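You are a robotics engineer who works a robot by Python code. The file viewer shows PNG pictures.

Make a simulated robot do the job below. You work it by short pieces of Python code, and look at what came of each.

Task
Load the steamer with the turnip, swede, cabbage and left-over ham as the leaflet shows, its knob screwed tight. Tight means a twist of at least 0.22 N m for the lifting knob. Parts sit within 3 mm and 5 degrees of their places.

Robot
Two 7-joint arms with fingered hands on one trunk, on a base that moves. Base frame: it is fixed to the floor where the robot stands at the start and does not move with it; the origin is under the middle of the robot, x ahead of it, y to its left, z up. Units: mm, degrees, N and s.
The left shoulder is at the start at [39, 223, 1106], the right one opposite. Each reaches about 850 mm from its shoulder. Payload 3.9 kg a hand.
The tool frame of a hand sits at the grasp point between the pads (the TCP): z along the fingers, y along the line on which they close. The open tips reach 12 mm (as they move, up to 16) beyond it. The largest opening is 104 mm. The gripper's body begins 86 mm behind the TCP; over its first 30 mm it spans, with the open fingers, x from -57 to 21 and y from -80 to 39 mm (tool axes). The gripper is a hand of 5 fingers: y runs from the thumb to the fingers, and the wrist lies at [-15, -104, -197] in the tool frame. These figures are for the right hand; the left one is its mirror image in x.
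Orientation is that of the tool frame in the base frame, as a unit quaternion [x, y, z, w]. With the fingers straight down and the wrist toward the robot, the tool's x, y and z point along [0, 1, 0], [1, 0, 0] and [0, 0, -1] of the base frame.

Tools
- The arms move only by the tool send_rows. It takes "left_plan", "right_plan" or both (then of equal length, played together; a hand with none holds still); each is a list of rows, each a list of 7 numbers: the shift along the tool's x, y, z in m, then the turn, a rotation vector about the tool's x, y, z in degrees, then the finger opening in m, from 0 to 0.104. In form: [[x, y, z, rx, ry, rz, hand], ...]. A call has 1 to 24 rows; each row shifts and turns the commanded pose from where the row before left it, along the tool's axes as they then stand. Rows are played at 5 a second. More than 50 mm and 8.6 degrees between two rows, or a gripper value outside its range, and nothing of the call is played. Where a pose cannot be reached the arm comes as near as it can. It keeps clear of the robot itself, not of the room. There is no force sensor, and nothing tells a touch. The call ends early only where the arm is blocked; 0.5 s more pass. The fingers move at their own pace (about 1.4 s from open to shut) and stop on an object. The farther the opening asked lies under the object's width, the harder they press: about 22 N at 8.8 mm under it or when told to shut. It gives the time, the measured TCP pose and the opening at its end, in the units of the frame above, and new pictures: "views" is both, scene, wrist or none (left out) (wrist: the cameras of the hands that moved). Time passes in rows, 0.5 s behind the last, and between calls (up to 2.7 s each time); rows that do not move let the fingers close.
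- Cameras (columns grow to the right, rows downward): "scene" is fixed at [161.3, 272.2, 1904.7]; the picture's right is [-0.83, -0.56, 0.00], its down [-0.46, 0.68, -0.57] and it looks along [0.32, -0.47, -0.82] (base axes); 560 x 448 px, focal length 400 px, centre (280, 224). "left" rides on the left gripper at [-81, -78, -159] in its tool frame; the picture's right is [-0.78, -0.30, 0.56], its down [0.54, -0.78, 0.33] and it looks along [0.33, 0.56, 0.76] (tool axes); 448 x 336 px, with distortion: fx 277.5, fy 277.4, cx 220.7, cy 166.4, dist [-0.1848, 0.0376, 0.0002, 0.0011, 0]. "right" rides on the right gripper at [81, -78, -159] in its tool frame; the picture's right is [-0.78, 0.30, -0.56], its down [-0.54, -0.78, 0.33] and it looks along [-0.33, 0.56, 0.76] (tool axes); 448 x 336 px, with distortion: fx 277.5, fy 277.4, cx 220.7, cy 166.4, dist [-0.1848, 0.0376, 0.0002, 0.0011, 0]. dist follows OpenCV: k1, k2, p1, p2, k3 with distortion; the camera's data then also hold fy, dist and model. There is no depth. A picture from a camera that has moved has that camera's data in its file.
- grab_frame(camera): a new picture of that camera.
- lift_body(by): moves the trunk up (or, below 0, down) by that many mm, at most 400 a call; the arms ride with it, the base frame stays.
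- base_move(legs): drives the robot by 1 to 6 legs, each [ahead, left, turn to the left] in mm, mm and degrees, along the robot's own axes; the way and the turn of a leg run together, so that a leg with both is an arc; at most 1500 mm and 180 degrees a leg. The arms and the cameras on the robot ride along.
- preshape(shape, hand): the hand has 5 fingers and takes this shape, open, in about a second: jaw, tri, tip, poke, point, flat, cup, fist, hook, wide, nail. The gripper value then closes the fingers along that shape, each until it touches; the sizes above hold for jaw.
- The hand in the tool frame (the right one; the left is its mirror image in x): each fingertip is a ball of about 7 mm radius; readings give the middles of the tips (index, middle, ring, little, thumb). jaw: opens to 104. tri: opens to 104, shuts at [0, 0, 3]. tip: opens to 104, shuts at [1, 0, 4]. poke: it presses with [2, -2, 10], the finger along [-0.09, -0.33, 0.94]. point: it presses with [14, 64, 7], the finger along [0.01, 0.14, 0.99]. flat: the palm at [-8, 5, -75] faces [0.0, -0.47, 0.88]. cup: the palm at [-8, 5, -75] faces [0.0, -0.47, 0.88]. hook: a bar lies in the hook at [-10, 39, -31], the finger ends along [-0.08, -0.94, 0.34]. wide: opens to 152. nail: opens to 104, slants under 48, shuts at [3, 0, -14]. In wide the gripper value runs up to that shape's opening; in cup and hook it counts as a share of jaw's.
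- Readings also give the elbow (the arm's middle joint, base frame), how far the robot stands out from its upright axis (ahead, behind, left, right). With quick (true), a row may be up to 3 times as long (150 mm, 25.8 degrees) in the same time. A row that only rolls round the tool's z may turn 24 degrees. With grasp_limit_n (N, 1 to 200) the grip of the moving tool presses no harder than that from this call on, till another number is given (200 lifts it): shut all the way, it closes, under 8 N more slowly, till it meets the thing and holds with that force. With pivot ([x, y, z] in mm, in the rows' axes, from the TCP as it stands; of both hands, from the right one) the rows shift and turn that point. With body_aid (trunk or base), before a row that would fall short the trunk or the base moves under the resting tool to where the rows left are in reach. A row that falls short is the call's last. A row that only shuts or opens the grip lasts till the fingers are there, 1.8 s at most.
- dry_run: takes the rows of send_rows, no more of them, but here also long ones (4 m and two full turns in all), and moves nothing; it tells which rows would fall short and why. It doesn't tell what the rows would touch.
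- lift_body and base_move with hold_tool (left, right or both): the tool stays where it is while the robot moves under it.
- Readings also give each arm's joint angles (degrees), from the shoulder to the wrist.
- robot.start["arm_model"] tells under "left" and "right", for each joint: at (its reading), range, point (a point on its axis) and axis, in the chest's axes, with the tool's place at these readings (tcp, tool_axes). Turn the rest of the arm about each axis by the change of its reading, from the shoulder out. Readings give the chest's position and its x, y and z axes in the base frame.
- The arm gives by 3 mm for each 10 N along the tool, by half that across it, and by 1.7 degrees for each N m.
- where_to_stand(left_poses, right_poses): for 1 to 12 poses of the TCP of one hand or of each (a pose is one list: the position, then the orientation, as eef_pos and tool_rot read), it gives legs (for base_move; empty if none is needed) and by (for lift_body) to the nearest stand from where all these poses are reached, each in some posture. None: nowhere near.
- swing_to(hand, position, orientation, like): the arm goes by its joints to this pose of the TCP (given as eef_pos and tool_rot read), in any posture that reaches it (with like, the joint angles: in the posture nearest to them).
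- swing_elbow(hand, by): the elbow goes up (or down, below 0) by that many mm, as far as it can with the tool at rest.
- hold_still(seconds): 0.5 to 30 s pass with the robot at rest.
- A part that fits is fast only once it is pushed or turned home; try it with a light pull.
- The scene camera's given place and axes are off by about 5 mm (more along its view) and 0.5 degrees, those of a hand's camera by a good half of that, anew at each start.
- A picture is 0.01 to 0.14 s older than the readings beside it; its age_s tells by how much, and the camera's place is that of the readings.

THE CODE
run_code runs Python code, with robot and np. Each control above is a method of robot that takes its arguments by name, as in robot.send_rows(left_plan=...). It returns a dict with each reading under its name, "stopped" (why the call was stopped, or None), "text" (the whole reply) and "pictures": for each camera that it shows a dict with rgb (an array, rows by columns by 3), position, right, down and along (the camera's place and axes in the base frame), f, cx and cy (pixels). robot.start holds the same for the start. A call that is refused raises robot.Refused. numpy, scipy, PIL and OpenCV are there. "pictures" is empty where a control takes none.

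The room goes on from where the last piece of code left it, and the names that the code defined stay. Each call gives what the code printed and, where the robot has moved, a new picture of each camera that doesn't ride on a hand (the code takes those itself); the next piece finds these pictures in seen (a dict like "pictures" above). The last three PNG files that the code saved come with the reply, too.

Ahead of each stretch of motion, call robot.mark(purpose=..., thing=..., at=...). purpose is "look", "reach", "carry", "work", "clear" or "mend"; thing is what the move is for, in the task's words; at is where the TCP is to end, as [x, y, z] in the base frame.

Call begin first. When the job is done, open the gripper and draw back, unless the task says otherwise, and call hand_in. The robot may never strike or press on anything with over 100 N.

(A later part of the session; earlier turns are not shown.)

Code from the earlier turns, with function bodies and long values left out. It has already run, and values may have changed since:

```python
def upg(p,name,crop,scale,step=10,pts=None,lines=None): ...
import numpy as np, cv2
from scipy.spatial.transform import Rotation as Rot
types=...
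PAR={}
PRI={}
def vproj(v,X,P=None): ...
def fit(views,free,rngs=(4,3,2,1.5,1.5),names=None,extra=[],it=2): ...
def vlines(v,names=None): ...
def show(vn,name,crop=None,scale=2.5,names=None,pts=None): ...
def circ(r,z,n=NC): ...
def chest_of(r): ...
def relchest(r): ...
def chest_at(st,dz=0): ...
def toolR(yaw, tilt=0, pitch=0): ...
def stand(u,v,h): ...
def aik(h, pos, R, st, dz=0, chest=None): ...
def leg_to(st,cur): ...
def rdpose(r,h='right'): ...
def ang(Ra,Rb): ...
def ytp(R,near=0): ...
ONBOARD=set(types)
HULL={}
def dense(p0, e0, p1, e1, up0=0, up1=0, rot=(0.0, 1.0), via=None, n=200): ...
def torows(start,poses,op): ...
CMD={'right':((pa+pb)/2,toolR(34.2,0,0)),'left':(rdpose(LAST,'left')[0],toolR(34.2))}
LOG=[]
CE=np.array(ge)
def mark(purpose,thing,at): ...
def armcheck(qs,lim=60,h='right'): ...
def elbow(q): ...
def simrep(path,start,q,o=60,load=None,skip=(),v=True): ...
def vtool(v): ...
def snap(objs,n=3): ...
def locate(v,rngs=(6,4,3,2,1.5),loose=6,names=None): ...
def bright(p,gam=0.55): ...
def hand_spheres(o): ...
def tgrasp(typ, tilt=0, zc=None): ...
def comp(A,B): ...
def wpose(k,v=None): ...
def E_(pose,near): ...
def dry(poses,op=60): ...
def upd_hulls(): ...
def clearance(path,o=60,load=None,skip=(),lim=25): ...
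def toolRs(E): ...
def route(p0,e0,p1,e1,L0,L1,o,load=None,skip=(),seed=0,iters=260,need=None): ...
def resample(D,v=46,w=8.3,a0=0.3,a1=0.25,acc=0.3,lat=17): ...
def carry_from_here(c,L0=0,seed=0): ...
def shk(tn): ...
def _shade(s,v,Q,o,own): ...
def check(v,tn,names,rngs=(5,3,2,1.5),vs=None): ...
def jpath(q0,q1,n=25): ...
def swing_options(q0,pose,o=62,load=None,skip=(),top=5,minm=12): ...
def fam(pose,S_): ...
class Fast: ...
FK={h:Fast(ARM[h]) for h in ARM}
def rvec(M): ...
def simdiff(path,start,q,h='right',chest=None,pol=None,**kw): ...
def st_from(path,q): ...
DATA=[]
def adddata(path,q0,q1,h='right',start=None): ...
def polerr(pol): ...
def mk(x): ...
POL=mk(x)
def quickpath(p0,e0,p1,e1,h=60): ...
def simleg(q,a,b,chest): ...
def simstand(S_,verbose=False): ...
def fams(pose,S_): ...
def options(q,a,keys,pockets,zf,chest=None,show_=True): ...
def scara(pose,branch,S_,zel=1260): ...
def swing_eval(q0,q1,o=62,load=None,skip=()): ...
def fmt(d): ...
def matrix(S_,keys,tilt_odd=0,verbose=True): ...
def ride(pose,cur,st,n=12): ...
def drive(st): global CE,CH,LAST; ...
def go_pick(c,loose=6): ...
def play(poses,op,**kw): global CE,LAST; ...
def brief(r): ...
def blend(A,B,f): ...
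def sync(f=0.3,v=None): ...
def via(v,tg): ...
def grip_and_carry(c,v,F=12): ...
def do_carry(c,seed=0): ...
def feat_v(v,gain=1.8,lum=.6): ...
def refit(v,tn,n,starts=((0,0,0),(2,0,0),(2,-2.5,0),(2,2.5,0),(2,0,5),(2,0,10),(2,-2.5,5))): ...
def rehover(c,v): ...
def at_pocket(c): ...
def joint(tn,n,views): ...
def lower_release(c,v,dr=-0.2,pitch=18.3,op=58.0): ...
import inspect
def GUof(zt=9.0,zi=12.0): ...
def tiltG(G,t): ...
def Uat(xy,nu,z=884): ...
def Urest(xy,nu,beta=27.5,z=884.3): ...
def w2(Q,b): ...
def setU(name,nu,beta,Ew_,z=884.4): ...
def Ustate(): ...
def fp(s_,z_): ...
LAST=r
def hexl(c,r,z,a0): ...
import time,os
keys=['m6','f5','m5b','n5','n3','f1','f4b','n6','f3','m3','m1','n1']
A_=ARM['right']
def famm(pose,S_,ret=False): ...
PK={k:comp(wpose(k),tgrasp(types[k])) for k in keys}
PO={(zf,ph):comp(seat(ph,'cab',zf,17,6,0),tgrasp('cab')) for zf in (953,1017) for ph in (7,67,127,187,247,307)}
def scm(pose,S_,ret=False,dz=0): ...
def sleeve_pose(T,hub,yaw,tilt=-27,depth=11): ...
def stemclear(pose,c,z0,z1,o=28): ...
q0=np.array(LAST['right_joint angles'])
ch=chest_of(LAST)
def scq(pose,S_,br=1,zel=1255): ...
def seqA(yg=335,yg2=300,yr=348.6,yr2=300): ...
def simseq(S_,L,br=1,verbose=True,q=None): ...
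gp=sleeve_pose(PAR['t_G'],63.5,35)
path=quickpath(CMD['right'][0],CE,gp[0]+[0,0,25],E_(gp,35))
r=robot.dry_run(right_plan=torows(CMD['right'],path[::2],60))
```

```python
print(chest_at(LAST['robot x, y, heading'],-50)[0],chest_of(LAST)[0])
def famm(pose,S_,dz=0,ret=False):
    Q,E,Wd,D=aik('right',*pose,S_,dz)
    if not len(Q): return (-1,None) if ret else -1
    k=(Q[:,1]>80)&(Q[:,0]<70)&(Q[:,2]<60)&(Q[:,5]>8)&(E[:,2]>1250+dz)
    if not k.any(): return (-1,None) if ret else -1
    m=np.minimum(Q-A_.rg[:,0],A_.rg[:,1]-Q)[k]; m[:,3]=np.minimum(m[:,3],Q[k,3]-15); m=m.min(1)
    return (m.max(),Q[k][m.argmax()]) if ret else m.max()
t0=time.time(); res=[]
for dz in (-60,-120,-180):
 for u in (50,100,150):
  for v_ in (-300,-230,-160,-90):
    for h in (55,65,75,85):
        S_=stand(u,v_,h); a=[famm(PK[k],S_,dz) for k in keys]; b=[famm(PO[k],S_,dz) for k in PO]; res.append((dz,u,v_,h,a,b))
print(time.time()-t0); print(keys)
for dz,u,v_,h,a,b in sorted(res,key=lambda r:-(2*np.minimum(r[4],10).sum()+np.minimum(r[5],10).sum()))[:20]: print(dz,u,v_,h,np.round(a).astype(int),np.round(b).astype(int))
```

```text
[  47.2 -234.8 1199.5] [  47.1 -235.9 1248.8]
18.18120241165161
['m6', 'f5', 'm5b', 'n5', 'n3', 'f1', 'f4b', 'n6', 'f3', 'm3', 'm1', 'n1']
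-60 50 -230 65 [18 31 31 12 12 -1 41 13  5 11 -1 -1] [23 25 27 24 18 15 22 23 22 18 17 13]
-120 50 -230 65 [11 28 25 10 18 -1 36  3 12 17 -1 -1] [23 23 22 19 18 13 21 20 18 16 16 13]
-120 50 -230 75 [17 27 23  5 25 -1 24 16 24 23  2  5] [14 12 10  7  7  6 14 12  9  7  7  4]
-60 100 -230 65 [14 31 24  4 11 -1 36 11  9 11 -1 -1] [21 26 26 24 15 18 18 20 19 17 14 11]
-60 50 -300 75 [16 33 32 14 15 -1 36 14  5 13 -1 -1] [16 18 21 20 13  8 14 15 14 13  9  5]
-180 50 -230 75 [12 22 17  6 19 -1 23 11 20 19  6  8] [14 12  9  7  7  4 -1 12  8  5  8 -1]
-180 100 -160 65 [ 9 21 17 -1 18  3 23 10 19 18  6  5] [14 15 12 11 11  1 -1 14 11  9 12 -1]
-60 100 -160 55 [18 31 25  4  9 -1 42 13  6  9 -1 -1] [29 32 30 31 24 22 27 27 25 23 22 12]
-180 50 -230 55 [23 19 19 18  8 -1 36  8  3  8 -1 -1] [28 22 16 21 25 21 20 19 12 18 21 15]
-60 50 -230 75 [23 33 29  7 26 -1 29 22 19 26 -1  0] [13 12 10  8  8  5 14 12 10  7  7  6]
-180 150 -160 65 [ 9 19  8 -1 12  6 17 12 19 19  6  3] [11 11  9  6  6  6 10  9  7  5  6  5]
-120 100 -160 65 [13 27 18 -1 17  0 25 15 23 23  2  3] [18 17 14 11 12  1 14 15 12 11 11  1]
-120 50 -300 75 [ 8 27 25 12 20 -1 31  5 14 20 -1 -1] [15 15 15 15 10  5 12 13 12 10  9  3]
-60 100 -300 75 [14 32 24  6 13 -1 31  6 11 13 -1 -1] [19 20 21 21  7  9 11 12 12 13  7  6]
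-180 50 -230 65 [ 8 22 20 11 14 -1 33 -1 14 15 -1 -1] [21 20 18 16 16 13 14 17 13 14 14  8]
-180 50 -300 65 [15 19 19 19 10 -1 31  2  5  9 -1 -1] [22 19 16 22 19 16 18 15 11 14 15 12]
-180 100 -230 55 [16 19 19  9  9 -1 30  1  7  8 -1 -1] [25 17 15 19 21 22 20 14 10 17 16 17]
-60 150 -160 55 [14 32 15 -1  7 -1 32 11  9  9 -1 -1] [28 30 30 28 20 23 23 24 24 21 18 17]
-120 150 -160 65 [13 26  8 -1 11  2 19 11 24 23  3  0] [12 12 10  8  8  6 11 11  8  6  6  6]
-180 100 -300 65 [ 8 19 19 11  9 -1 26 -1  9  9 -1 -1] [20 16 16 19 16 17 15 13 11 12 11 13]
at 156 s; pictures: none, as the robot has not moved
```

```python
TB=PAR['t_B']; tp=lambda zf,h,y,tl=-25: sleeve_pose([TB[0],TB[1],0,zf],h,y,tl)
PKt={(k,t):comp(wpose(k),tgrasp(types[k],t)) for k in ('f1','m1','n1','n5') for t in (-10,0,10)}
S_=stand(105,-160,80)
for k in ('f1','m1','n1','n5'): print(k,[(t,round(famm(PKt[k,t],S_,-40))) for t in (-10,0,10)], ytp(PKt[k,10][1],263))
for S_,dz in ((stand(105,-160,80),-40),(stand(80,-200,78),-80),(stand(50,-230,67),-50)):
    print(np.round(S_),dz)
    print('  G',[(y,round(famm(sleeve_pose(PAR['t_G'],63.5,y,-25),S_,dz))) for y in range(-60,181,30)])
    print('  R',[(y,round(famm(sleeve_pose(PAR['t_R'],44,y,-25),S_,dz))) for y in range(-60,181,30)])
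    print('  top',[(y,round(famm(tp(1092,63.5,y),S_,dz))) for y in range(-150,181,30)])
    print('  dn ',[(y,round(famm(tp(953,63.5,y),S_,dz))) for y in range(-150,181,30)])
    print('  pk',[(k,round(famm(PK[k],S_,dz))) for k in keys]); print('  po',[round(famm(PO[k],S_,dz)) for k in PO])
```

```text
f1 [(-10, 11), (0, 9), (10, 4)] [264.8  10.    1.9]
m1 [(-10, 11), (0, 12), (10, 11)] [261.  10.   1.]
n1 [(-10, 8), (0, 11), (10, 12)] [257.9  10.    1. ]
n5 [(-10, -1), (0, -1), (10, 1)] [270.   10.    1.9]
[  86. -171.   74.] -40
  G [(-60, -1), (-30, 5), (0, 13), (30, 18), (60, 15), (90, 0), (120, -1), (150, -1), (180, -1)]
  R [(-60, 43), (-30, 31), (0, 38), (30, 43), (60, -1), (90, -1), (120, -1), (150, -1), (180, -1)]
  top [(-150, 4), (-120, -1), (-90, -1), (-60, -1), (-30, -1), (0, -1), (30, -1), (60, -1), (90, -1), (120, -1), (150, -1), (180, 9)]
  dn  [(-150, 5), (-120, -1), (-90, -1), (-60, -1), (-30, -1), (0, -1), (30, -1), (60, -1), (90, -1), (120, -1), (150, -1), (180, 10)]
  pk [('m6', 25), ('f5', 23), ('m5b', 15), ('n5', -1), ('n3', 9), ('f1', 9), ('f4b', 22), ('n6', 20), ('f3', 35), ('m3', 24), ('m1', 12), ('n1', 11)]
  po [-1, 2, -1, -1, -1, -1, -1, 3, -1, -1, -1, -1]
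[  57. -208.   72.] -80
  G [(-60, -1), (-30, 2), (0, 10), (30, 15), (60, 10), (90, -1), (120, -1), (150, -1), (180, -1)]
  R [(-60, 37), (-30, 43), (0, 45), (30, 33), (60, -1), (90, -1), (120, -1), (150, -1), (180, -1)]
  top [(-150, 9), (-120, 4), (-90, -1), (-60, -1), (-30, -1), (0, -1), (30, -1), (60, -1), (90, -1), (120, -1), (150, -1), (180, 13)]
  dn  [(-150, 21), (-120, 11), (-90, -1), (-60, -1), (-30, -1), (0, -1), (30, -1), (60, -1), (90, -1), (120, -1), (150, -1), (180, 15)]
  pk [('m6', 26), ('f5', 26), ('m5b', 19), ('n5', -1), ('n3', 18), ('f1', 2), ('f4b', 18), ('n6', 21), ('f3', 30), ('m3', 29), ('m1', 8), ('n1', 8)]
  po [8, 7, 4, 2, 3, -1, 9, 6, 3, 2, 2, -1]
[  24. -234.   60.] -50
  G [(-60, -1), (-30, -1), (0, -1), (30, -1), (60, -1), (90, -1), (120, -1), (150, -1), (180, -1)]
  R [(-60, -1), (-30, 1), (0, -1), (30, -1), (60, -1), (90, -1), (120, -1), (150, -1), (180, -1)]
  top [(-150, 18), (-120, 15), (-90, 9), (-60, 8), (-30, 4), (0, 9), (30, -1), (60, -1), (90, -1), (120, -1), (150, -1), (180, 27)]
  dn  [(-150, 24), (-120, 22), (-90, 27), (-60, 25), (-30, 6), (0, 8), (30, -1), (60, -1), (90, -1), (120, -1), (150, -1), (180, 35)]
  pk [('m6', 19), ('f5', 33), ('m5b', 33), ('n5', 12), ('n3', 13), ('f1', -1), ('f4b', 40), ('n6', 16), ('f3', 6), ('m3', 12), ('m1', -1), ('n1', -1)]
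  po [21, 22, 24, 21, 16, 13, 21, 20, 20, 17, 16, 12]
at 156 s; pictures: none, as the robot has not moved
```

```python
P0_={'W':np.ones(7),'k0':0,'kl':0,'z':15,'km':0}
for path,s0,qa,qb,h in DATA:
    try:
        ch_=None
        e=[(simdiff(path,st_from(path,qa) if 0 else s0,qa,h,pol=p_)[-1]-qb).round() for p_ in (P0_,POL)]
        print(len(path),qa.round(),'->',qb.round(),'pinv',e[0],'fit',e[1])
    except Exception as ex: print('x',ex)
```

```text
17 [-44. 143.   8. 134. -18. -11. 120.] -> [ 26. 124. -88. 103. -60.  53.  -9.] pinv [ 38.   9. -31. -28.  -4.  16. -18.] fit [ 36.   8. -31. -28.  -2.  15. -19.]
11 [-39. 139. -22. 103.  27.  27.  63.] -> [ -3. 131. -72. 106. -11.  45.  20.] pinv [ 15.  -9. -40. -26.  19.  16. -24.] fit [ 23.  -7. -41. -26.  10.  15. -18.]
16 [  17.   61.  -29.  120.   19. -107.   65.] -> [-40. 140. -25. 104.  46.  33.  48.] pinv [ 64. -25. -50. -12. -55.   8.  31.] fit [ 56. -24. -47. -12. -47.   8.  26.]
13 [128.   8. -74.  90. -90. 106. -97.] -> [ 114.   72.  -84.  120.  -90.   93. -132.] pinv [ -9. -37.   6. -13.  -5.  -2.   8.] fit [ -3. -36.  -1. -13.  -1.  -7.   8.]
13 [ 22. 103.  16. 107. 102. -87.  20.] -> [  23.   62.  -26.  124.   23. -115.   60.] pinv [ 50.  50. -69.  -1.  17.  34.  14.] fit [ 42.  50. -64.  -1.  18.  36.  16.]
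16 [-55. 146.  11. 110. -22.   7. 123.] -> [  4. 119. -74.  89. -10.  23. 134.] pinv [ 42.  -5. -52. -34.  14.  21. -17.] fit [  3. -14. -48. -34.  60.  29. -38.]
16 [  4. 119. -74.  89. -10.  23. 134.] -> [-49. 143.   8. 132. -21. -14. 122.] pinv [ 52. -25. -61.   1.   3.  15. -26.] fit [ 51. -24. -60.   1.  29.  15. -52.]
16 [ 24. 134. -82. 110. -44.  64.  10.] -> [-46. 133.   5. 123.   8. -13. 104.] pinv [-0.  2. -0. -1. -3.  1.  4.] fit [ -4. -12.  12.  -1.  38.  -6. -45.]
24 [  58.  129. -121.   66.  -63.   52.  -89.] -> [-46. 131.   2. 106.  17.   6.  89.] pinv [-1.  0.  1. -1. -3.  1.  3.] fit [ -1.   6.  -4.  -1.  34.   4. -30.]
24 [-53. 129.   8. 112.  15.  -1.  84.] -> [ -10.  101. -122.   56.   61.   44.  149.] pinv [ 0. -1. -1. -2.  0.  1.  1.] fit [-35.  -3.  22.  -2.  14.   6.  -3.]
22 [ -11.  103. -123.   57.   61.   46.  149.] -> [-55. 133.   2.  82.  19.  27.  86.] pinv [-1.  0.  0. -0.  1.  0. -0.] fit [-1.  3. -4. -0. 10.  2. -7.]
20 [-61. 132.   6.  80.  20.  25.  83.] -> [  23.  114. -118.   66.   23.   57.   48.] pinv [ 1. -0.  0. -0. -1. -0.  1.] fit [-17.  -3.   4.  -0.  15.   4.  -7.]
11 [  57.  141. -135.  105.   42.   23.   41.] -> [  12.  106. -124.   56.   49.   50.   94.] pinv [ 5.  0. -2. -1. -4. -1.  2.] fit [-19.  -3.   7.  -1.  13.   5.  -3.]
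at 156 s; pictures: none, as the robot has not moved
```

```python
POL=P0_
simseq(stand(135,-115,44),seqA())
```

```text
G [  93.    7. -123.   72. -124.   70.  -27.]
  Gtop  err   28 m   0 n 27 [ 137.  135.  -63.   89. -134.   96. -149.] [ 283. -589. 1096.]
  Gdn   err    0 m   1 n  7 [ 156.  146.  -73.   89. -144.   86. -162.] [ 290. -525. 1013.]
  f5    err    0 m   1 n 14 [ 110.   72. -140.   99. -100.   92.  -17.] [ 533. -478. 1274.]
  c307  err    0 m   2 n 15 [ 120.  119.  -93.   44. -122.   79. -165.] [ 344. -609. 1181.]
  m5b   err    0 m   0 n 15 [  99.   81. -127.  118. -103.  100.   -1.] [ 506. -516. 1250.]
  c247  err    0 m   0 n 15 [ 102.  125.  -97.   56. -115.   87.  -97.] [ 294. -624. 1213.]
  f1    err    0 m   2 n 24 [  83.   14. -107.   37.  -94.  105.  -24.] [ 548. -155. 1202.]
  c187  err    0 m   0 n 23 [  96.  129.  -98.   67. -102.  101.  -31.] [ 272. -628. 1229.]
  n3    err    0 m   0 n 18 [  81.   49. -105.  116.  -92.  106.   24.] [ 580. -347. 1208.]
  c127  err    0 m   2 n 20 [ 98. 126. -98.  68. -84. 102.  33.] [ 287. -626. 1223.]
  n5    err    0 m   1 n 20 [  76.   83. -109.  138. -112.  104.    8.] [ 498. -524. 1231.]
  c67   err    0 m   3 n 28 [ 98. 120. -99.  58. -74.  86.  88.] [ 323. -621. 1227.]
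  m6    err    0 m  18 n 10 [ 107.  126. -120.  105.  -70.   63.  107.] [ 291. -621. 1189.]
  c7    err    0 m  16 n 12 [  96.  115. -101.   45.  -76.   70.  138.] [ 349. -615. 1234.]
at 156 s; pictures: none, as the robot has not moved
```

```python
def seqB(yg=35,yg2=-60):
    L=[('G',sleeve_pose(PAR['t_G'],63.5,yg,-25),yg),('Gtop',tp(1092,63.5,yg2),yg2),('Gdn',tp(953,63.5,yg2),yg2)]
    for k,ph in (('f1',-113),('n3',-173),('f5',-53),('m5b',7),('n5',67),('m6',127)):
        L+=[(k,PK[k],-97 if PAR['w_'+k][2]<0 else 83),('c%d'%ph,PO[(953,ph%360)],ph)]
    L+=[('R',sleeve_pose(PAR['t_R'],44,48.5,-25),48.5),('Rtop',tp(1092,44,-60),-60),('Rdn',tp(1017,44,-60),-60)]
    for k,ph in (('n1',-113),('m1',-173),('f3',-53),('m3',7),('f4b',67),('n6',127)):
        L+=[(k,PK[k],-97 if PAR['w_'+k][2]<0 else 83),('h%d'%ph,PO[(1017,ph%360)],ph)]
    return L
print(simseq(stand(135,-115,44),seqB(),-1))
```

```text
G [  92.   25. -121.   73.   69.  -23.   81.]
  Gtop  err    0 m   2 n 27 [121. 140. -67.  90.  58. -86.  39.] [ 230. -606. 1134.]
  Gdn   err    0 m   1 n  7 [156. 146. -74.  90.  35. -86.  19.] [ 288. -527. 1016.]
  f1    err   15 m   0 n 22 [  85.   13. -116.   37.   95. -102.  156.] [ 547. -150. 1215.]
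  c-113 err    0 m   0 n 24 [104. 125. -96.  56.  63. -87.  82.] [ 294. -624. 1209.]
  n3    err  175 m   0 n 20 [ 122.   71. -135.  125.   98.  -89.  170.] [ 531. -475. 1304.]
  c-173 err  172 m   0 n 18 [  61.  123.  -87.   83.   94.  -99. -172.] [ 321. -613. 1330.]
  f5    err    0 m   4 n 15 [  70.   77.  -90.   99.   70. -104.  160.] [ 517. -499. 1220.]
  c-53  err    0 m   6 n 15 [  93.  117. -102.   44.   90.  -66.   19.] [ 337. -619. 1241.]
  m5b   err   17 m   1 n 15 [  12.   80.  -31.  117.   69. -111.  171.] [ 477. -537. 1189.]
[2, 1, -1, 0, -1, -1, 4, 6, -1]
at 156 s; pictures: none, as the robot has not moved
```

```python
import itertools
def nrows(a,ya,b,yb): return max(np.linalg.norm(a[0]-b[0])/45+5,abs(ya-yb)/8.3+3)
ypk=lambda k:PAR['w_'+k][2]%360
def tour(ks,zf,start,end):
    best=[]
    phs=(7,67,127,187,247,307); C1={(k,p):nrows(PK[k],ypk(k),PO[zf,p],p) for k in ks for p in phs}; Cs={k:nrows(*start,PK[k],ypk(k)) for k in ks}; Ce={p:nrows(PO[zf,p],p,*end) for p in phs}
    for pk in itertools.permutations(ks):
        c0=Cs[pk[0]]
        for pp in itertools.permutations(phs):
            c_=c0+Ce[pp[5]]+sum(C1[pk[i],pp[i]] for i in range(6))+sum(C1[pk[i+1],pp[i]] for i in range(5))
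            best.append((c_,pk,pp))
    best.sort(); return best
b2=tour(['m6','f5','m5b','n5','n3','f1'],953,(tp(953,63.5,240),240),(sleeve_pose(PAR['t_R'],44,288.5),288.5))
for b in b2[:6]: print(round(b[0],1),list(zip(b[1],b[2])))
b3=tour(['f4b','n6','f3','m3','m1','n1'],1017,(tp(1017,44,240),240),((np.array([706,-953,910.]),None),60))
for b in b3[:6]: print(round(b[0],1),list(zip(b[1],b[2])))
S_=stand(135,-115,44)
for nm,P_,ys in (('G',lambda y:sleeve_pose(PAR['t_G'],63.5,y,-25),(215,275,335)),('R',lambda y:sleeve_pose(PAR['t_R'],44,y,-25),(228,288,348,48)),('top',lambda y:tp(1092,63.5,y),(120,150,180,210,240,270,300)),('dn',lambda y:tp(953,63.5,y),(120,150,180,210,240,270,300))):
    for y in ys: q=scq(P_(y),S_); print(nm,y,None if q is None else q.round())
```

```text
240.8 [('f5', 307), ('m5b', 247), ('n5', 187), ('n3', 127), ('f1', 7), ('m6', 67)]
240.8 [('f5', 307), ('m5b', 247), ('n5', 187), ('n3', 127), ('f1', 67), ('m6', 7)]
240.8 [('f5', 307), ('m5b', 247), ('n5', 187), ('n3', 7), ('m6', 67), ('f1', 127)]
240.8 [('f5', 307), ('m5b', 247), ('n5', 187), ('n3', 67), ('m6', 7), ('f1', 127)]
240.9 [('m5b', 307), ('f5', 247), ('n5', 187), ('n3', 127), ('f1', 7), ('m6', 67)]
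240.9 [('m5b', 307), ('f5', 247), ('n5', 187), ('n3', 127), ('f1', 67), ('m6', 7)]
237.4 [('f3', 307), ('m1', 247), ('m3', 187), ('n1', 127), ('n6', 67), ('f4b', 7)]
237.4 [('f3', 307), ('m3', 247), ('m1', 187), ('n1', 127), ('n6', 67), ('f4b', 7)]
237.4 [('m1', 307), ('f3', 247), ('m3', 187), ('n1', 127), ('n6', 67), ('f4b', 7)]
237.4 [('m3', 247), ('f3', 307), ('m1', 187), ('n1', 127), ('n6', 67), ('f4b', 7)]
237.5 [('m1', 247), ('f3', 307), ('m3', 187), ('n1', 127), ('n6', 67), ('f4b', 7)]
237.5 [('m3', 307), ('f3', 247), ('m1', 187), ('n1', 127), ('n6', 67), ('f4b', 7)]
G 215 None
G 275 None
G 335 [  93.    7. -123.   70. -122.   70.  -30.]
R 228 None
R 288 [  88.   37. -123.   56. -116.   72.  -29.]
R 348 [  89.   58. -121.   69. -122.   27.  -80.]
R 48 None
top 120 None
top 150 None
top 180 None
top 210 [  69.  124.  -74.   84. -118.  110.  -30.]
top 240 [  91.  134.  -78.   98. -133.  101.  -60.]
top 270 [ 100.  143.  -76.  100. -128.   82.  -93.]
top 300 [ 108.  144.  -71.   90. -112.   75. -136.]
dn 120 None
dn 150 None
dn 180 [  81.  107. -102.   60. -106.  107.   -4.]
dn 210 [  83.  121. -101.   84. -121.   97.  -18.]
dn 240 [  89.  134. -103.   98. -135.   82.  -41.]
dn 270 [  83.  144. -104.  100. -132.   51.  -66.]
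dn 300 [  71.  143. -110.   90.  -88.   17. -122.]
at 156 s; pictures: none, as the robot has not moved
```

```python
TL=-22
def seqF(yg2=240,yr=348.5,yr2=240):
    L=[('G',sleeve_pose(PAR['t_G'],63.5,335.3,TL),335.3),('Gtop',tp(1092,63.5,yg2,TL),yg2),('Gdn',tp(953,63.5,yg2,TL),yg2)]
    for k,ph in [('f5',307),('m5b',247),('n5',187),('n3',67),('m6',7),('f1',127)]: L+=[(k,PK[k],ypk(k)),('c%d'%ph,PO[(953,ph)],ph)]
    L+=[('R',sleeve_pose(PAR['t_R'],44,yr,TL),yr),('Rtop',tp(1092,44,yr2,TL),yr2),('Rdn',tp(1017,44,yr2,TL),yr2)]
    for k,ph in [('f3',307),('m1',247),('m3',187),('n1',127),('n6',67),('f4b',7)]: L+=[(k,PK[k],ypk(k)),('h%d'%ph,PO[(1017,ph)],ph)]
    return L
def evalS(x,L,verbose=False):
    S_=stand(*x[:3]); ch=chest_at(S_,x[3]); Q,E,_,_=aik('right',*L[0][1],S_,x[3])
    if not len(Q): return 1e3
    m=np.minimum(Q-A_.rg[:,0],A_.rg[:,1]-Q).min(1); k=(Q[:,2]<-40)&(Q[:,0]>40)&(Q[:,5]>0)&(m>3)
    if not k.any(): return 1e3
    q=Q[k][np.abs(E[k,2]-x[4]-x[3]).argmin()]; a=(L[0][1][0],E_(L[0][1],L[0][2])); cost=0
    if verbose: print(q.round())
    for nm,P_,y in L[1:]:
        b=(P_[0],E_(P_,y))
        if nm[1:]=='dn':
            qs=simdiff([blend((a[0],P_[1]),P_,f) for f in np.linspace(.1,1,10)],(a[0],P_[1]),q,chest=ch); q1=qs[-1]; t_=FK['right'].fk(q1); e=np.linalg.norm(ch[1]@t_[0]+ch[0]-P_[0]); el=ch[1]@t_[2][3]+ch[0]; m=0; n=10
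        else: q1,e,m,el,n=simleg(q,a,b,ch)
        mm=np.minimum(q1-A_.rg[:,0],A_.rg[:,1]-q1); mm[3]=min(mm[3],q1[3]-18); c_=min(e,30)+8*np.exp(-mm.min()/5)+.5*np.exp(-m/3)+max(0,1170-el[2])/15; cost+=c_
        if verbose: print('  %-5s err %4.0f m %3.0f end %3.0f n %2d'%(nm,e,m,mm.min(),n),q1.round(),el.round())
        q=q1; a=b
    return cost
L=seqF(); x0=np.array([135,-115,44,0,1255.]); t0=time.time(); bc=evalS(x0,L,True); print(bc,time.time()-t0)
rng=np.random.default_rng(0); bx=x0
while time.time()-t0<100:
    x=bx+rng.normal(size=5)*[15,20,4,0,15]*rng.choice([.5,1,1.5]); x[0]=min(x[0],140); c_=evalS(x,L)
    if c_<bc: bc,bx=c_,x
print(bx,bc); evalS(bx,L,True)
```

```text
[  93.    6. -122.   67. -119.   71.  -35.]
  Gtop  err  122 m   1 end  12 n 27 [  75.  135.  -77.   96. -121.   93.  -55.] [ 240. -622. 1313.]
  Gdn   err    0 m   0 end  15 n 10 [  83.  132. -101.   96. -130.   80.  -42.] [ 252. -628. 1273.]
  f5    err    0 m   4 end  12 n 14 [  72.   77.  -94.   99. -109.  103.  -20.] [ 518. -498. 1223.]
  c307  err    0 m   7 end  11 n 15 [  95.  117. -101.   44.  -93.   67. -161.] [ 336. -619. 1236.]
  m5b   err    0 m   5 end  11 n 15 [  71.   83.  -97.  118. -105.  104.   -2.] [ 499. -522. 1230.]
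  c247  err    0 m   5 end  23 n 15 [  90.  124. -100.   56. -102.   79.  -95.] [ 296. -626. 1249.]
  n5    err    0 m   1 end   6 n 15 [  70.   83. -103.  138. -113.  105.    7.] [ 496. -525. 1227.]
  c187  err    0 m   2 end  18 n 14 [ 90. 128. -99.  67. -96.  97. -31.] [ 274. -628. 1248.]
  n3    err    0 m   1 end   5 n 18 [ 74.  49. -97. 116. -94. 110.  24.] [ 575. -355. 1186.]
  c67   err    0 m   1 end  28 n 27 [  87.  119. -100.   58.  -64.   81.   86.] [ 327. -621. 1255.]
  m6    err    0 m  19 end  25 n 10 [  94.  122. -116.  105.  -61.   54.  103.] [ 307. -624. 1233.]
  c7    err    0 m  17 end  27 n 12 [  83.  114. -103.   45.  -61.   65.  136.] [ 355. -614. 1261.]
  f1    err    0 m   0 end   9 n 35 [  81.   14. -103.   37.  -97.  106.  -24.] [ 548. -157. 1197.]
  c127  err    0 m   1 end  15 n 21 [ 95. 126. -99.  68. -81. 100.  33.] [ 288. -627. 1233.]
  R     err    0 m   2 end  38 n 30 [  73.   60.  -92.   68. -126.   38.  -94.] [ 562. -411. 1197.]
  Rtop  err    0 m  11 end  13 n 21 [  89.  134.  -80.   97. -131.   99.  -59.] [ 243. -628. 1259.]
  Rdn   err    0 m   0 end  13 n 10 [  93.  134.  -94.   97. -134.   92.  -52.] [ 239. -628. 1238.]
  f3    err   23 m   0 end   0 n 18 [-65. 147.  21.  89. -72.  71. -16.] [ 570. -280. 1349.]
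  h307  err    0 m   0 end   8 n 19 [  61.  118.  -94.   45.  -64.   62. -164.] [ 347. -609. 1316.]
  m1    err  154 m   1 end   1 n 23 [-63. 146.  37.  99. -67.  66.   2.] [ 565. -280. 1365.]
  h247  err  137 m   0 end  22 n 24 [ 58. 125. -96.  57. -75.  71. -97.] [ 314. -611. 1339.]
  m3    err   21 m   1 end   1 n 20 [-65. 144.  27. 105. -75.  74.   1.] [ 570. -293. 1351.]
  h187  err    0 m   1 end  19 n 19 [ 45. 128. -96.  68. -57.  80. -38.] [ 316. -596. 1381.]
  n1    err  151 m   0 end   0 n 23 [-65. 147.  42. 108. -66.  66.  15.] [ 567. -275. 1358.]
  h127  err  132 m   0 end  21 n 21 [ 43. 126. -92.  68. -39.  83.  20.] [ 330. -593. 1382.]
  n6    err    0 m   9 end  22 n 11 [  47.  125. -106.  121.  -18.   26.   65.] [ 326. -600. 1365.]
  h67   err    0 m   8 end  27 n 12 [ 33. 120. -91.  59. -17.  72.  69.] [ 371. -582. 1375.]
  f4b   err    0 m  18 end  37 n 15 [-29. 104. -10.  98. -35.  23. 113.] [ 494. -522. 1306.]
  h7    err    0 m  16 end  28 n 16 [ 25. 115. -96.  46.  -4.  59. 118.] [ 403. -574. 1359.]
244.98642775431824 1.3085060119628906
[ 120.  -103.4   46.3    0.  1255.9] 141.85051140053707
[  94.   11. -123.   72. -120.   71.  -33.]
  Gtop  err  129 m   2 end  12 n 27 [  79.  135.  -78.   91. -124.   93.  -59.] [ 242. -606. 1298.]
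  Gdn   err    0 m   0 end  13 n 10 [  88.  134. -102.   91. -132.   81.  -47.] [ 248. -610. 1254.]
  f5    err    0 m   5 end  15 n 14 [  78.   81. -101.   97. -108.  100.  -22.] [ 507. -486. 1233.]
  c307  err    0 m   3 end   3 n 15 [ 102.  114. -100.   31.  -96.   68. -169.] [ 363. -589. 1225.]
  m5b   err    0 m   6 end  13 n 15 [  79.   88. -105.  117. -106.  102.   -5.] [ 484. -512. 1240.]
  c247  err    0 m   5 end  24 n 15 [  95.  123. -100.   47. -106.   81. -101.] [ 312. -604. 1234.]
  n5    err    0 m   2 end   7 n 15 [  79.   89. -112.  137. -114.  103.    3.] [ 476. -520. 1240.]
  c187  err    0 m   3 end  14 n 14 [  97.  128.  -98.   59. -103.  101.  -36.] [ 283. -607. 1227.]
  n3    err    0 m   0 end  10 n 18 [  81.   54. -105.  118.  -93.  105.   22.] [ 570. -348. 1213.]
  c67   err    0 m   6 end  27 n 27 [  99.  118. -100.   49.  -74.   88.   83.] [ 337. -597. 1227.]
  m6    err    0 m  17 end  18 n 10 [ 108.  129. -119.  101.  -69.   66.  105.] [ 284. -601. 1182.]
  c7    err    0 m  15 end  14 n 12 [  99.  112. -103.   32.  -75.   73.  131.] [ 373. -585. 1231.]
  f1    err    0 m   3 end  11 n 35 [  83.   20. -108.   42.  -92.  104.  -23.] [ 551. -155. 1208.]
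  c127  err    0 m   0 end   9 n 21 [103. 126. -97.  60. -89. 106.  29.] [ 298. -604. 1210.]
  R     err    0 m   0 end  42 n 30 [  76.   63.  -98.   67. -122.   35.  -95.] [ 555. -397. 1209.]
  Rtop  err    0 m  12 end  13 n 21 [  93.  134.  -80.   92. -134.   99.  -63.] [ 247. -610. 1246.]
  Rdn   err    0 m   0 end  12 n 10 [  98.  135.  -94.   92. -137.   92.  -57.] [ 241. -608. 1221.]
  f3    err   23 m   0 end  13 n 18 [  85.   54. -107.   85. -102.  102.  -17.] [ 572. -345. 1225.]
  h307  err    0 m   2 end   2 n 19 [ 101.  113.  -78.   32. -114.   80. -170.] [ 365. -589. 1235.]
  m1    err    0 m   0 end   8 n 23 [  83.   25. -104.   65.  -89.  107.    0.] [ 560. -180. 1207.]
  h247  err   29 m   0 end  24 n 24 [  80.  123.  -90.   47.  -98.   84. -102.] [ 311. -603. 1279.]
  m3    err    6 m   0 end   9 n 20 [  82.   56. -105.  103.  -98.  106.    2.] [ 569. -357. 1219.]
  h187  err    7 m   0 end  11 n 19 [ 84. 128. -88.  60. -96. 104. -36.] [ 282. -607. 1272.]
  n1    err    0 m   0 end   4 n 23 [ 77.  25. -95.  81. -88. 111.  20.] [ 557. -184. 1181.]
  h127  err    0 m   0 end   7 n 21 [ 88. 125. -87.  61. -80. 108.  30.] [ 297. -606. 1259.]
  n6    err    0 m   1 end   1 n 11 [ 106.  146. -118.  117.  -76.   66.  107.] [ 186. -593. 1169.]
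  h67   err    0 m   1 end  21 n 12 [ 88. 118. -86.  50. -72.  94.  85.] [ 336. -598. 1258.]
  f4b   err    0 m  17 end  34 n 15 [  87.   94. -113.   95.  -61.   37.  127.] [ 455. -538. 1244.]
  h7    err    0 m  23 end  16 n 16 [ 86. 112. -86.  34. -76.  79. 133.] [ 370. -587. 1261.]
at 156 s; pictures: none, as the robot has not moved
```

```python
SN=stand(126,-110,45); cur=LAST['robot x, y, heading']; print(np.round(SN),leg_to(SN,cur))
def qerr(qs,path,ch):
    cp,cR=ch; e=0
    for q_,p_ in zip(qs,path):
        t,R,_,_=FK['right'].fk(q_); e=max(e,np.linalg.norm(cR@t+cp-p_[0])+200*np.linalg.norm(rvec((cR@R).T@p_[1])))
    return e
from scipy.interpolate import CubicSpline
def spl(P,E,n=160):
    P=np.array(P,float); E=np.array(E,float); d=np.maximum(np.linalg.norm(np.diff(P,axis=0),axis=1)/48,np.abs(np.diff(E,axis=0)).max(1)/8.5); t=np.r_[0,np.cumsum(d)]; tt=np.linspace(0,t[-1],n)
    from scipy.interpolate import PchipInterpolator as PI
    return CubicSpline(t,P,bc_type='natural')(tt),PI(t,E)(tt)
D0=dense(CMD['right'][0],CE,np.array([560,-560,1080.]),np.array([150,0,10.])); print(type(D0),len(D0),type(D0[0]),np.shape(D0[0]) if not isinstance(D0[0],tuple) else [np.shape(x) for x in D0[0]])
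```

```text
[ 113. -124.   38.] [90.00499287366938, 30.856267005038966, -12.600000000000001]
<class 'list'> 200 <class 'tuple'> [(3,), (3, 3)]
at 156 s; pictures: none, as the robot has not moved
```

```python
def splD(P,E,n=160):
    Pp,EE=spl(P,E,n); return list(zip(Pp,toolRs(EE)))
q0=np.array(LAST['right_joint angles']); ch0=chest_of(LAST); chN=chest_at(SN); GH=sleeve_pose(PAR['t_G'],63.5,335.3,TL); GHe=E_(GH,335); GH=(GH[0]+[0,0,34],GH[1])
p0=CMD['right'][0]; out=[]; rng=np.random.default_rng(1); t0=time.time()
def plan_tr(x):
    W=np.array([x[0],x[1],x[2]]); We=np.array([x[3],0,8.])
    A1=resample(splD([p0,p0+[14,12,22],[625,-680,1030],W],[CE,CE+[5,0,0],[45,0,14],We])); qs=simdiff(A1,CMD['right'],q0,chest=ch0); e1=qerr(qs,A1,ch0)
    leg,rd=ride(A1[-1],cur,SN); W2=rd[-1]; We2=ytp(W2[1],We[0])
    A2=resample(splD([W2[0],[x[4],x[5],x[6]],GH[0]+[-8,-30,40],GH[0]],[We2,[x[7],x[8],x[9]],GHe-[8,0,0],GHe])); qs2=simdiff(A2,W2,qs[-1],chest=chN); e2=qerr(qs2,A2,chN)
    return A1,qs,e1,rd,A2,qs2,e2
while time.time()-t0<60:
    x=np.array([rng.uniform(480,640),rng.uniform(-600,-500),rng.uniform(1030,1090),rng.uniform(110,220),rng.uniform(450,650),rng.uniform(-350,-100),rng.uniform(1020,1080),rng.uniform(230,290),rng.uniform(-25,5),rng.uniform(-10,10)])
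    A1,qs,e1,rd,A2,qs2,e2=plan_tr(x); out.append((max(e1,e2),len(A1)+len(A2),x,qs[-1],qs2[-1],min(np.minimum(qs2-A_.rg[:,0],A_.rg[:,1]-qs2).min(),99),np.abs(np.diff(np.vstack([qs,qs2]),axis=0)).max()))
ok=[o for o in out if o[0]<2]; print(len(out),len(ok))
for o in sorted(ok or out,key=lambda o:o[1]+o[6]*.3+o[0])[:10]: print(round(o[0]),o[1],o[2].round(),o[3].round(),o[4].round(),round(o[5]),round(o[6]))
```

```text
472 0
8 46 [ 492. -522. 1090.  126.  629. -135. 1033.  241.  -19.   -4.] [ 42. 147. -82. 112. -30.  74.  52.] [  97.   10. -121.   71. -118.   73.  -36.] 0 75
168 45 [ 586. -589. 1059.  113.  468. -182. 1033.  233.  -11.    4.] [ 10. 132. -89.  84.   4.  74.  29.] [ -66.  147.   47.  102. -122.   50.  -30.] 0 11
168 45 [ 514. -543. 1049.  123.  576. -241. 1077.  253.  -20.   -4.] [ 10. 141. -89. 106.  -1.  63.  23.] [ -66.  147.   47.  102. -122.   50.  -30.] 0 12
168 45 [ 545. -538. 1064.  131.  615. -205. 1055.  242.  -10.   -5.] [  8. 140. -82. 100.  -4.  69.  22.] [ -66.  147.   47.  102. -122.   50.  -30.] 0 12
169 45 [ 557. -525. 1042.  120.  478. -117. 1067.  242.  -25.    3.] [  8. 137. -82. 100.   1.  64.  29.] [ -66.  147.   47.  102. -122.   50.  -30.] 0 12
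168 46 [ 540. -512. 1076.  161.  641. -127. 1047.  256.  -20.   -8.] [  6. 142. -72. 105. -18.  71.   9.] [ -66.  147.   47.  102. -122.   50.  -30.] 0 11
168 45 [ 486. -570. 1067.  173.  505. -246. 1040.  235.   -6.    1.] [ 10. 146. -84. 111. -27.  67.  -5.] [ -66.  147.   47.  102. -122.   50.  -30.] 0 14
168 46 [ 557. -593. 1059.  115.  514. -126. 1041.  250.  -16.    1.] [ 12. 135. -92.  90.   3.  72.  26.] [ -66.  147.   47.  102. -122.   50.  -30.] 0 11
168 45 [ 523. -542. 1078.  139.  507. -144. 1065.  238.   -1.    7.] [  9. 143. -83. 103.  -8.  70.  16.] [ -66.  147.   47.  102. -122.   50.  -30.] 0 15
168 46 [ 612. -505. 1079.  160.  616. -167. 1051.  241.  -18.    4.] [  0. 134. -63.  88. -17.  79.  13.] [ -66.  147.   47.  102. -122.   50.  -30.] 0 11
at 156 s; pictures: none, as the robot has not moved
```

```python
def jpath2(q0,q1,ch,n=25):
    cp,cR=ch; qs=np.linspace(q0,q1,n); out=[]
    for q in qs: t,R,_,_=FK['right'].fk(q); out.append((cR@t+cp,cR@R))
    return out,qs
GH2=(GH[0]+[0,0,12],GH[1]); qG=scq(GH2,SN); print(qG.round()); out=[]; t0=time.time()
while time.time()-t0<40:
    x=np.array([rng.uniform(480,660),rng.uniform(-620,-330),rng.uniform(1030,1100),rng.uniform(60,265)]); W=x[:3]; We=np.array([x[3],0,6.])
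    A1=resample(splD([p0,p0+[14,12,22],[625,-680,1030],W],[CE,CE+[5,0,0],[45,0,14],We])); qs=simdiff(A1,CMD['right'],q0,chest=ch0); e1=qerr(qs,A1,ch0)
    if e1>2: continue
    path,qq=jpath2(qs[-1],qG,chN); Pp=np.array([p for p,R in path]); u_=(Pp[-1]-Pp[0])/np.linalg.norm(Pp[-1]-Pp[0])
    dev=np.linalg.norm(np.cross(Pp-Pp[0],u_),axis=1).max(); L_=np.linalg.norm(np.diff(Pp,axis=0),axis=1).sum(); tilt=max(np.degrees(np.arccos(-R[2,2])) for p,R in path); rot=sum(ang(a[1],b[1]) for a,b in zip(path,path[1:]))
    out.append((dev,L_,tilt,rot,Pp[:,2].min(),Pp[:,2].max(),len(A1),x,qs[-1]))
for o in sorted(out,key=lambda o:o[0]+o[2]*2+o[6]*4+3*max(0,975-o[4]))[:10]: print(np.round(o[:7]),o[7].round(),o[8].round())
```

```text
[  91.   13. -108.   72. -126.   81.  -41.]
[ 183.  738.   41.  265.  875. 1096.   15.] [ 507. -360. 1095.   88.] [ 36. 146. -66. 131. -23.  41. 102.]
[ 191.  775.   41.  281.  873. 1099.   14.] [ 541. -394. 1097.   70.] [ 39. 147. -70. 127. -28.  38. 116.]
[ 179.  721.   45.  290.  865. 1077.   15.] [ 525. -347. 1076.   62.] [ 30. 147. -66. 137. -30.  20. 131.]
[ 201.  894.   25.   99.  880. 1100.   33.] [ 512. -531. 1098.  262.] [ 40. 147. -66. 133. -84.  82. -37.]
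[ 183.  773.   37.  115.  870. 1092.   33.] [ 483. -403. 1091.  264.] [ 13. 147. -38. 143. -68.  72. -16.]
[ 163.  674.   54.  300.  848. 1034.   15.] [ 511. -339. 1032.   62.] [ 14. 145. -68. 140.  34.   8.  65.]
[ 199.  851.   30.  119.  865. 1093.   31.] [ 480. -480. 1092.  246.] [ 28. 147. -58. 137. -70.  78. -16.]
[ 194.  738.   41.  256.  848. 1086.   15.] [ 507. -340. 1085.  101.] [ 20. 146. -60. 129.  -6.  41.  78.]
[ 190.  754.   41.  279.  845. 1074.   14.] [ 530. -375. 1073.   75.] [ 26. 147. -70. 130.  -9.  30.  94.]
[ 188.  761.   38.  122.  863. 1091.   33.] [ 493. -373. 1090.  262.] [  5. 147. -30. 139. -62.  70. -12.]
at 156 s; pictures: none, as the robot has not moved
```

```python
def jac(q):
    t,R,Pp,Ax=FK['right'].fk(q); return t,R,np.vstack([np.cross(Ax,t-Pp).T,200*np.array(Ax).T]),Pp
def selfmotion(q,ch,zt,step=2.0):
    q=np.array(q,float); t0_,R0_,_,_=jac(q); ez=lambda q:(ch[1]@FK['right'].fk(q)[2][3]+ch[0])[2]; out=[q.copy()]; sg=np.sign(zt-ez(q))
    for i in range(200):
        t,R,J,Pp=jac(q); n=np.linalg.svd(J)[2][-1]
        if (ez(q+n)-ez(q))*sg<0: n=-n
        qn=q+step*n
        for it in range(2):
            t,R,J,Pp=jac(qn); qn=qn+np.degrees(np.linalg.pinv(J)@np.r_[t0_-t,200*rvec(R0_@R.T)])
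        if (qn<A_.rg[:,0]).any() or (qn>A_.rg[:,1]).any() or (ez(qn)-ez(q))*sg<=0: break
        q=qn; out.append(q.copy())
        if (ez(q)-zt)*sg>=0: break
    return np.array(out),ez(out[0]),ez(q)
def plan_tr(x):
    W=np.array(x[:3]); We=np.array([x[3],0,8.])
    A1=resample(splD([p0,p0+[14,12,22],[630,-680,1025],W],[CE,CE+[5,0,0],[45,0,14],We])); qs=simdiff(A1,CMD['right'],q0,chest=ch0); e1=qerr(qs,A1,ch0)
    leg,rd=ride(A1[-1],cur,SN); W2=rd[-1]; We2=ytp(W2[1],We[0]); sm,za,zb=selfmotion(qs[-1],chN,x[4])
    A2=resample(splD([W2[0],[x[5],x[6],1040],GH[0]+[-4,-24,30],GH[0]],[We2,[(We2[0]+335)/2-5,x[7],4],GHe-[7,0,0],GHe])); qs2=simdiff(A2,W2,sm[-1],chest=chN); e2=qerr(qs2,A2,chN)
    return dict(A1=A1,qs=qs,e1=e1,rd=rd,sm=sm,za=za,zb=zb,A2=A2,qs2=qs2,e2=e2,x=x)
out=[]; t0=time.time()
while time.time()-t0<50:
    x=np.array([rng.uniform(560,680),rng.uniform(-600,-450),rng.uniform(1030,1050),rng.uniform(110,200),rng.uniform(1220,1290),rng.uniform(520,650),rng.uniform(-250,-150),rng.uniform(-15,0)])
    o=plan_tr(x); allq=np.vstack([o['qs'],o['sm'],o['qs2']]); o['m']=np.minimum(allq-A_.rg[:,0],A_.rg[:,1]-allq).min(); out.append(o)
ok=[o for o in out if max(o['e1'],o['e2'])<2]; print(len(out),len(ok))
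ok.sort(key=lambda o:len(o['A1'])+len(o['A2'])+6*np.exp(-o['m']/3))
for o in ok[:8]: print(len(o['A1']),len(o['A2']),round(o['m']),o['x'].round(),o['qs'][-1].round(),round(o['za']),round(o['zb']),o['sm'][-1].round(),o['qs2'][-1].round())
```

```text
196 141
17 28 0 [ 612. -552. 1033.  128. 1248.  572. -168.   -7.] [  6. 127. -78.  83.  -4.  73.  26.] 1433 1244 [ 93. 122. -92.  83. -65. 103.  67.] [  96.   10. -119.   71. -119.   74.  -37.]
19 26 0 [ 627. -523. 1036.  148. 1245.  569. -191.   -6.] [  1. 126. -67.  82. -14.  76.  19.] 1431 1242 [ 94. 115. -92.  82. -69. 109.  55.] [  95.   10. -118.   71. -120.   75.  -37.]
15 30 0 [ 609. -564. 1046.  111. 1243.  572. -191.   -2.] [  8. 130. -84.  83.   5.  71.  34.] 1444 1243 [ 93. 126. -89.  83. -63.  99.  81.] [  96.   10. -120.   71. -118.   73.  -36.]
23 22 0 [ 656. -476. 1050.  181. 1225.  527. -160.   -2.] [ -8. 126. -48.  82. -29.  82.   6.] 1429 1263 [ 82. 104. -83.  82. -73. 115.  32.] [  94.   11. -116.   71. -121.   76.  -38.]
19 26 0 [ 642. -581. 1044.  148. 1269.  582. -165.   -1.] [  3. 122. -72.  70. -14.  84.  13.] 1408 1269 [ 82. 114. -87.  70. -66. 109.  42.] [  95.   10. -118.   71. -119.   75.  -37.]
16 29 0 [ 603. -491. 1035.  119. 1222.  621. -177.  -11.] [  3. 132. -73.  94.   2.  64.  36.] 1457 1219 [101. 123. -94.  94. -67.  98.  87.] [  96.   10. -120.   71. -118.   74.  -37.]
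17 28 0 [ 649. -565. 1046.  126. 1242.  528. -155.  -14.] [  4. 123. -75.  71.  -3.  80.  28.] 1413 1239 [ 96. 115. -90.  71. -68. 107.  65.] [  96.   10. -119.   71. -119.   74.  -37.]
16 29 0 [ 582. -467. 1047.  122. 1252.  560. -216.   -4.] [  2. 137. -70. 101.   2.  62.  35.] 1477 1249 [ 91. 124. -89. 101. -61.  93.  88.] [  96.   10. -119.   71. -119.   74.  -37.]
at 156 s; pictures: none, as the robot has not moved
```

```python
W=np.array([627,-523,1036.]); We=np.array([148,0,8.])
D,cl=route(CMD['right'][0],CE,W,We,3,0,58); A1=resample(D); print(len(A1),cl); simrep(A1,CMD['right'],LAST['right_joint angles'],58)
leg,rd=ride(A1[-1],cur,SN); print(clearance(rd,58,lim=80),rd[-1][0])
if dry(A1):
    mark('reach','green tray',GH[0]); play(A1,58); r=drive(SN)
```

```text
20 {('hand', 'stem'): (12.2, 1)}
 rows 20 err 0.0 margin 15 (J2,row 11) end 20 maxdq 6 q [ -1. 127. -67.  82. -12.  76.  18.] elbow [ 464. -505. 1431.] arm {} {('hand', 'stem'): (12.2, 0)}
{('hand', 'm6'): (70.3, 0)} [ 587.1 -551.6 1036. ]
DRY: every row is in reach
t 159.9 pos [ 625.8 -522.6 1037.2] ytp [148.1   0.    8. ] err [-1.2  0.4  1.2] op 59.1 q [ -2 128 -67  84 -11  75  17] elb z 1435.6
stand [106.8, -127.5, 38.5] [ 120.5 -114.6] 45.0
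t 161.6 pos [ 584.8 -551.7 1035.4] ytp [135.3  -0.1   8. ] err [ 3.7  3.9 -0.6] op 59.1 q [ -2 128 -67  84 -11  75  17] elb z 1433.8
at 162 s; pictures: scene
```

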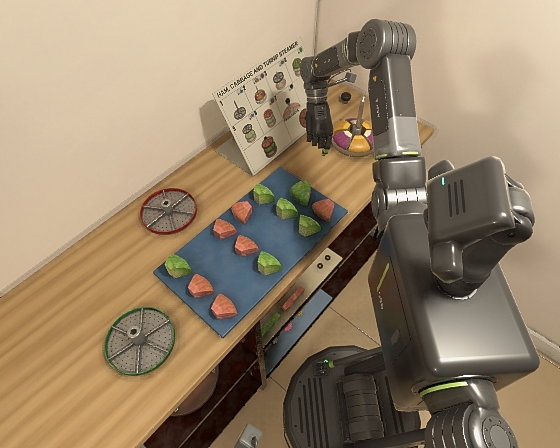

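```python
sync(1.0); sm,za,zb=selfmotion(LAST['right_joint angles'],chest_of(LAST),1246); print(za,zb,sm[-1].round(),armcheck(sm[::5]))
mark('reach','green tray',GH[0]); r=robot.swing_elbow(hand='right',by=-188); LAST=r; brief(r); print(r['stopped'],r['right_elbow'],r['chest position'],r['trunk travel left (down, up)']); CH=relchest(r)
v=snap(list(ONBOARD)); o=locate(v,rngs=(10,8,6,4,3,2,1.5),loose=6); print(o[1:],PAR['v_'+v['name']],vtool(v)[0]-rdpose(LAST)[0]); show(v['name'],'r.png',None,2)
```

```text
1436.4154819906694 1245.1220522686483 [ 92. 116. -91.  84. -68. 108.  55.] {}
t 164.5 pos [ 582.5 -552.1 1035.5] ytp [135.2  -0.    8.1] err [-2.3 -0.4  0.1] op 59.1 q [ 91 116 -91  84 -67 107  55] elb z 1248.4
None [346.7, -609.2, 1248.4] [84.0, -145.9, 1251.6] [-363.0, 28.0]
(np.float64(0.13907048889180762), 298) [-0.  -1.  -0.  -0.2 -0.   0. ] [0.4 0.1 0.6]
at 164 s; pictures: scene, r.png
```

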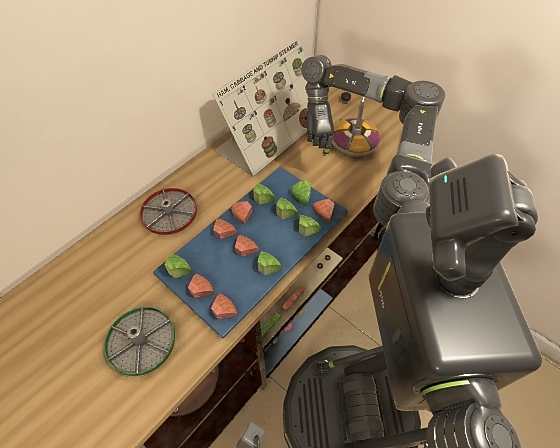

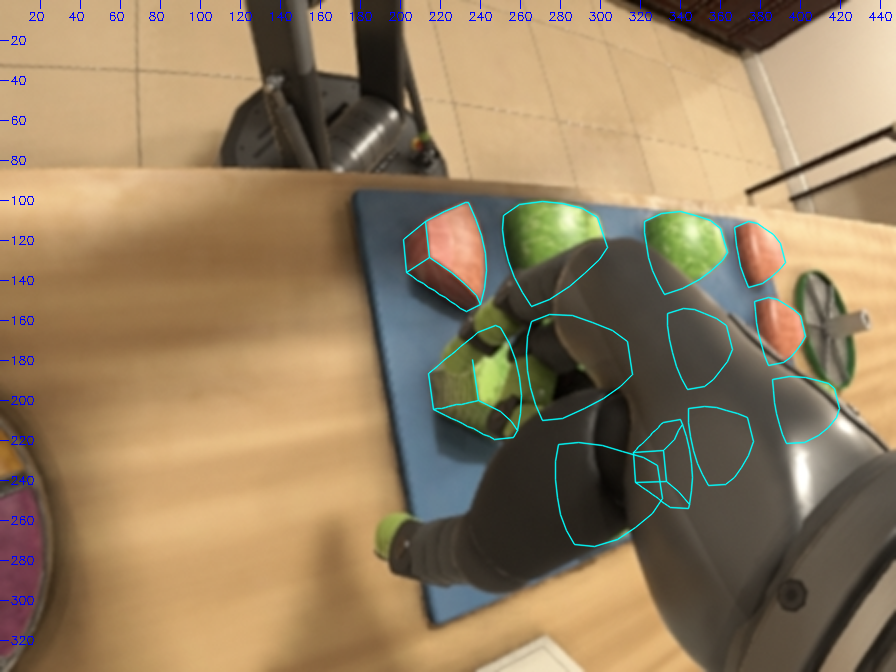

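```python
sync(.5,v); GH=sleeve_pose(PAR['t_G'],63.5,335.3,TL); GH=(GH[0]+[0,0,30],GH[1])
A2=resample(splD([CMD['right'][0],[569,-191,1030],GH[0]+[-6,-24,24],GH[0]],[CE,[230,-6,4],GHe-[7,0,0],GHe])); qs=simdiff(A2,CMD['right'],LAST['right_joint angles']); print(len(A2),qerr(qs,A2,chest_of(LAST)),qs[-1].round(),clearance(A2[:-4],58,lim=50),armcheck(qs))
if dry(A2):
    mark('reach','green tray',GH[0]-[0,0,30]); play(A2,np.interp(np.arange(len(A2)),[0,8],[58,48]))
    v=snap(['G']+list(ONBOARD),4); show(v['name'],'r.png',None,2.4)
```

```text
26 0.0011444650165333596 [  93.   10. -116.   70. -121.   75.  -38.] {} {}
DRY: every row is in reach
t 170.6 pos [658.3 196.9 971.9] ytp [335.3 -21.7  -0.1] err [0.7 3.6 1. ] op 47.7 q [  95    9 -118   70 -119   75  -38] elb z 1267.3
at 171 s; pictures: scene, r.png
```

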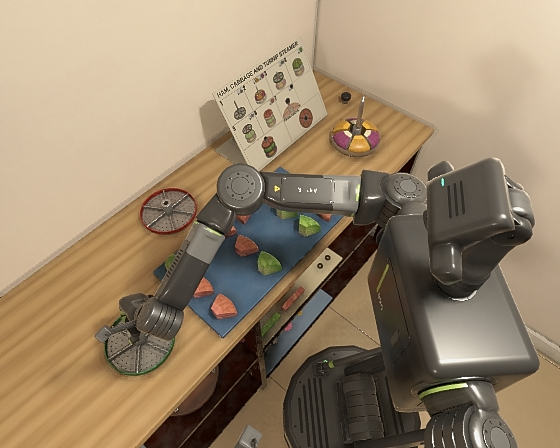

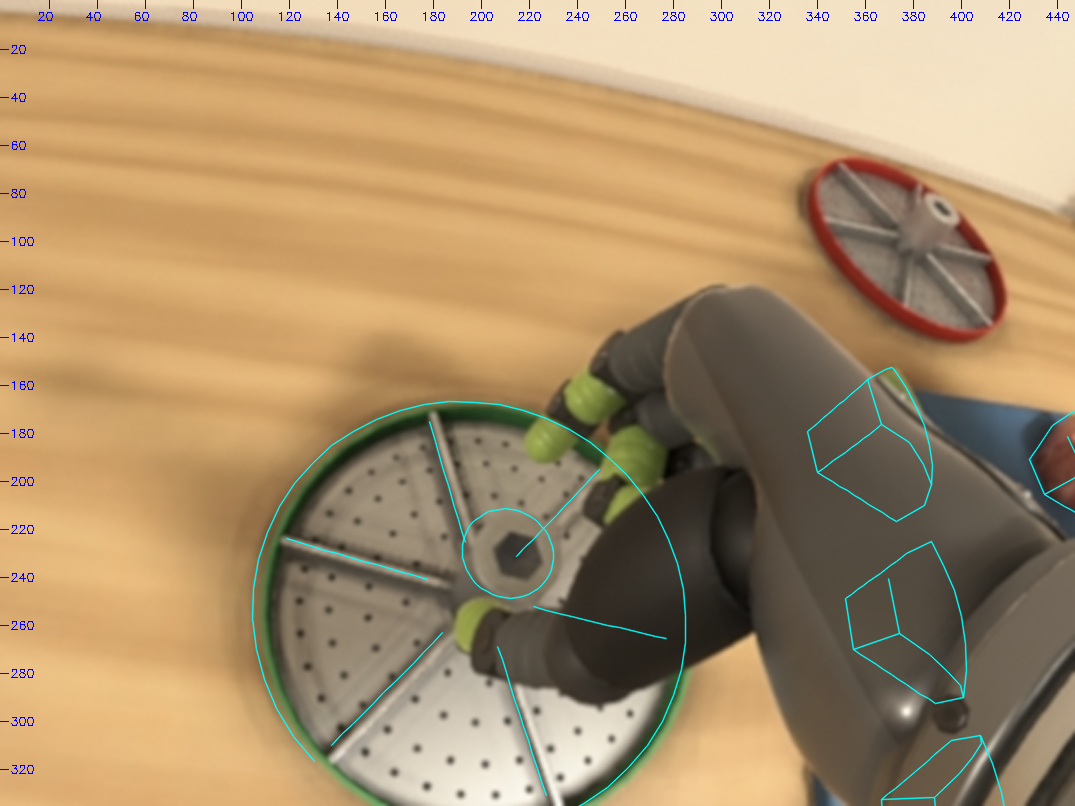

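```python
w0=PAR['t_G'].copy(); PRI['t_G']=(w0.copy(),np.array([5,5,4,3.]))
print(fit([v['name']],['t_G'],names=['G'],rngs=(7,5,4,3,2,1.5))[1:],PAR['t_G']-w0)
PRI['ts_G']=(np.array([88,11.3,85.3,10,15.3,63.5,7.5,-2.6]),np.array([.3,1,.3,1,.4,3,.5,.6]))
print(fit([v['name']],['t_G','ts_G'],names=['G'],rngs=(2,1.5,1.5))[1:],PAR['t_G'],PAR['ts_G'])
T=PAR['t_G']; zt_=T[3]+PAR['ts_G'][5]
upg(bright(v['p'],.8),'r.png',(95,155,300,336),5,lines=vlines(v,['G'])); upg(bright(v['p'],.8),'r2.png',(185,200,245,260),14,lines=[vproj(v,hexl(T,8.66,zt_,T[2])),vproj(v,circ(PAR['ts_G'][4],zt_,48)+[T[0],T[1],0])])
```

```text
(np.float64(0.1337002284502637), 356) [-1.8 -3.   0.3  1.5]
(np.float64(0.11932571835254893), 355) [656.  191.7  12.2 887.1] [87.9 10.7 85.3  9.9 15.2 62.5  7.5 -2.6]
at 171 s; pictures: r.png, r2.png
```

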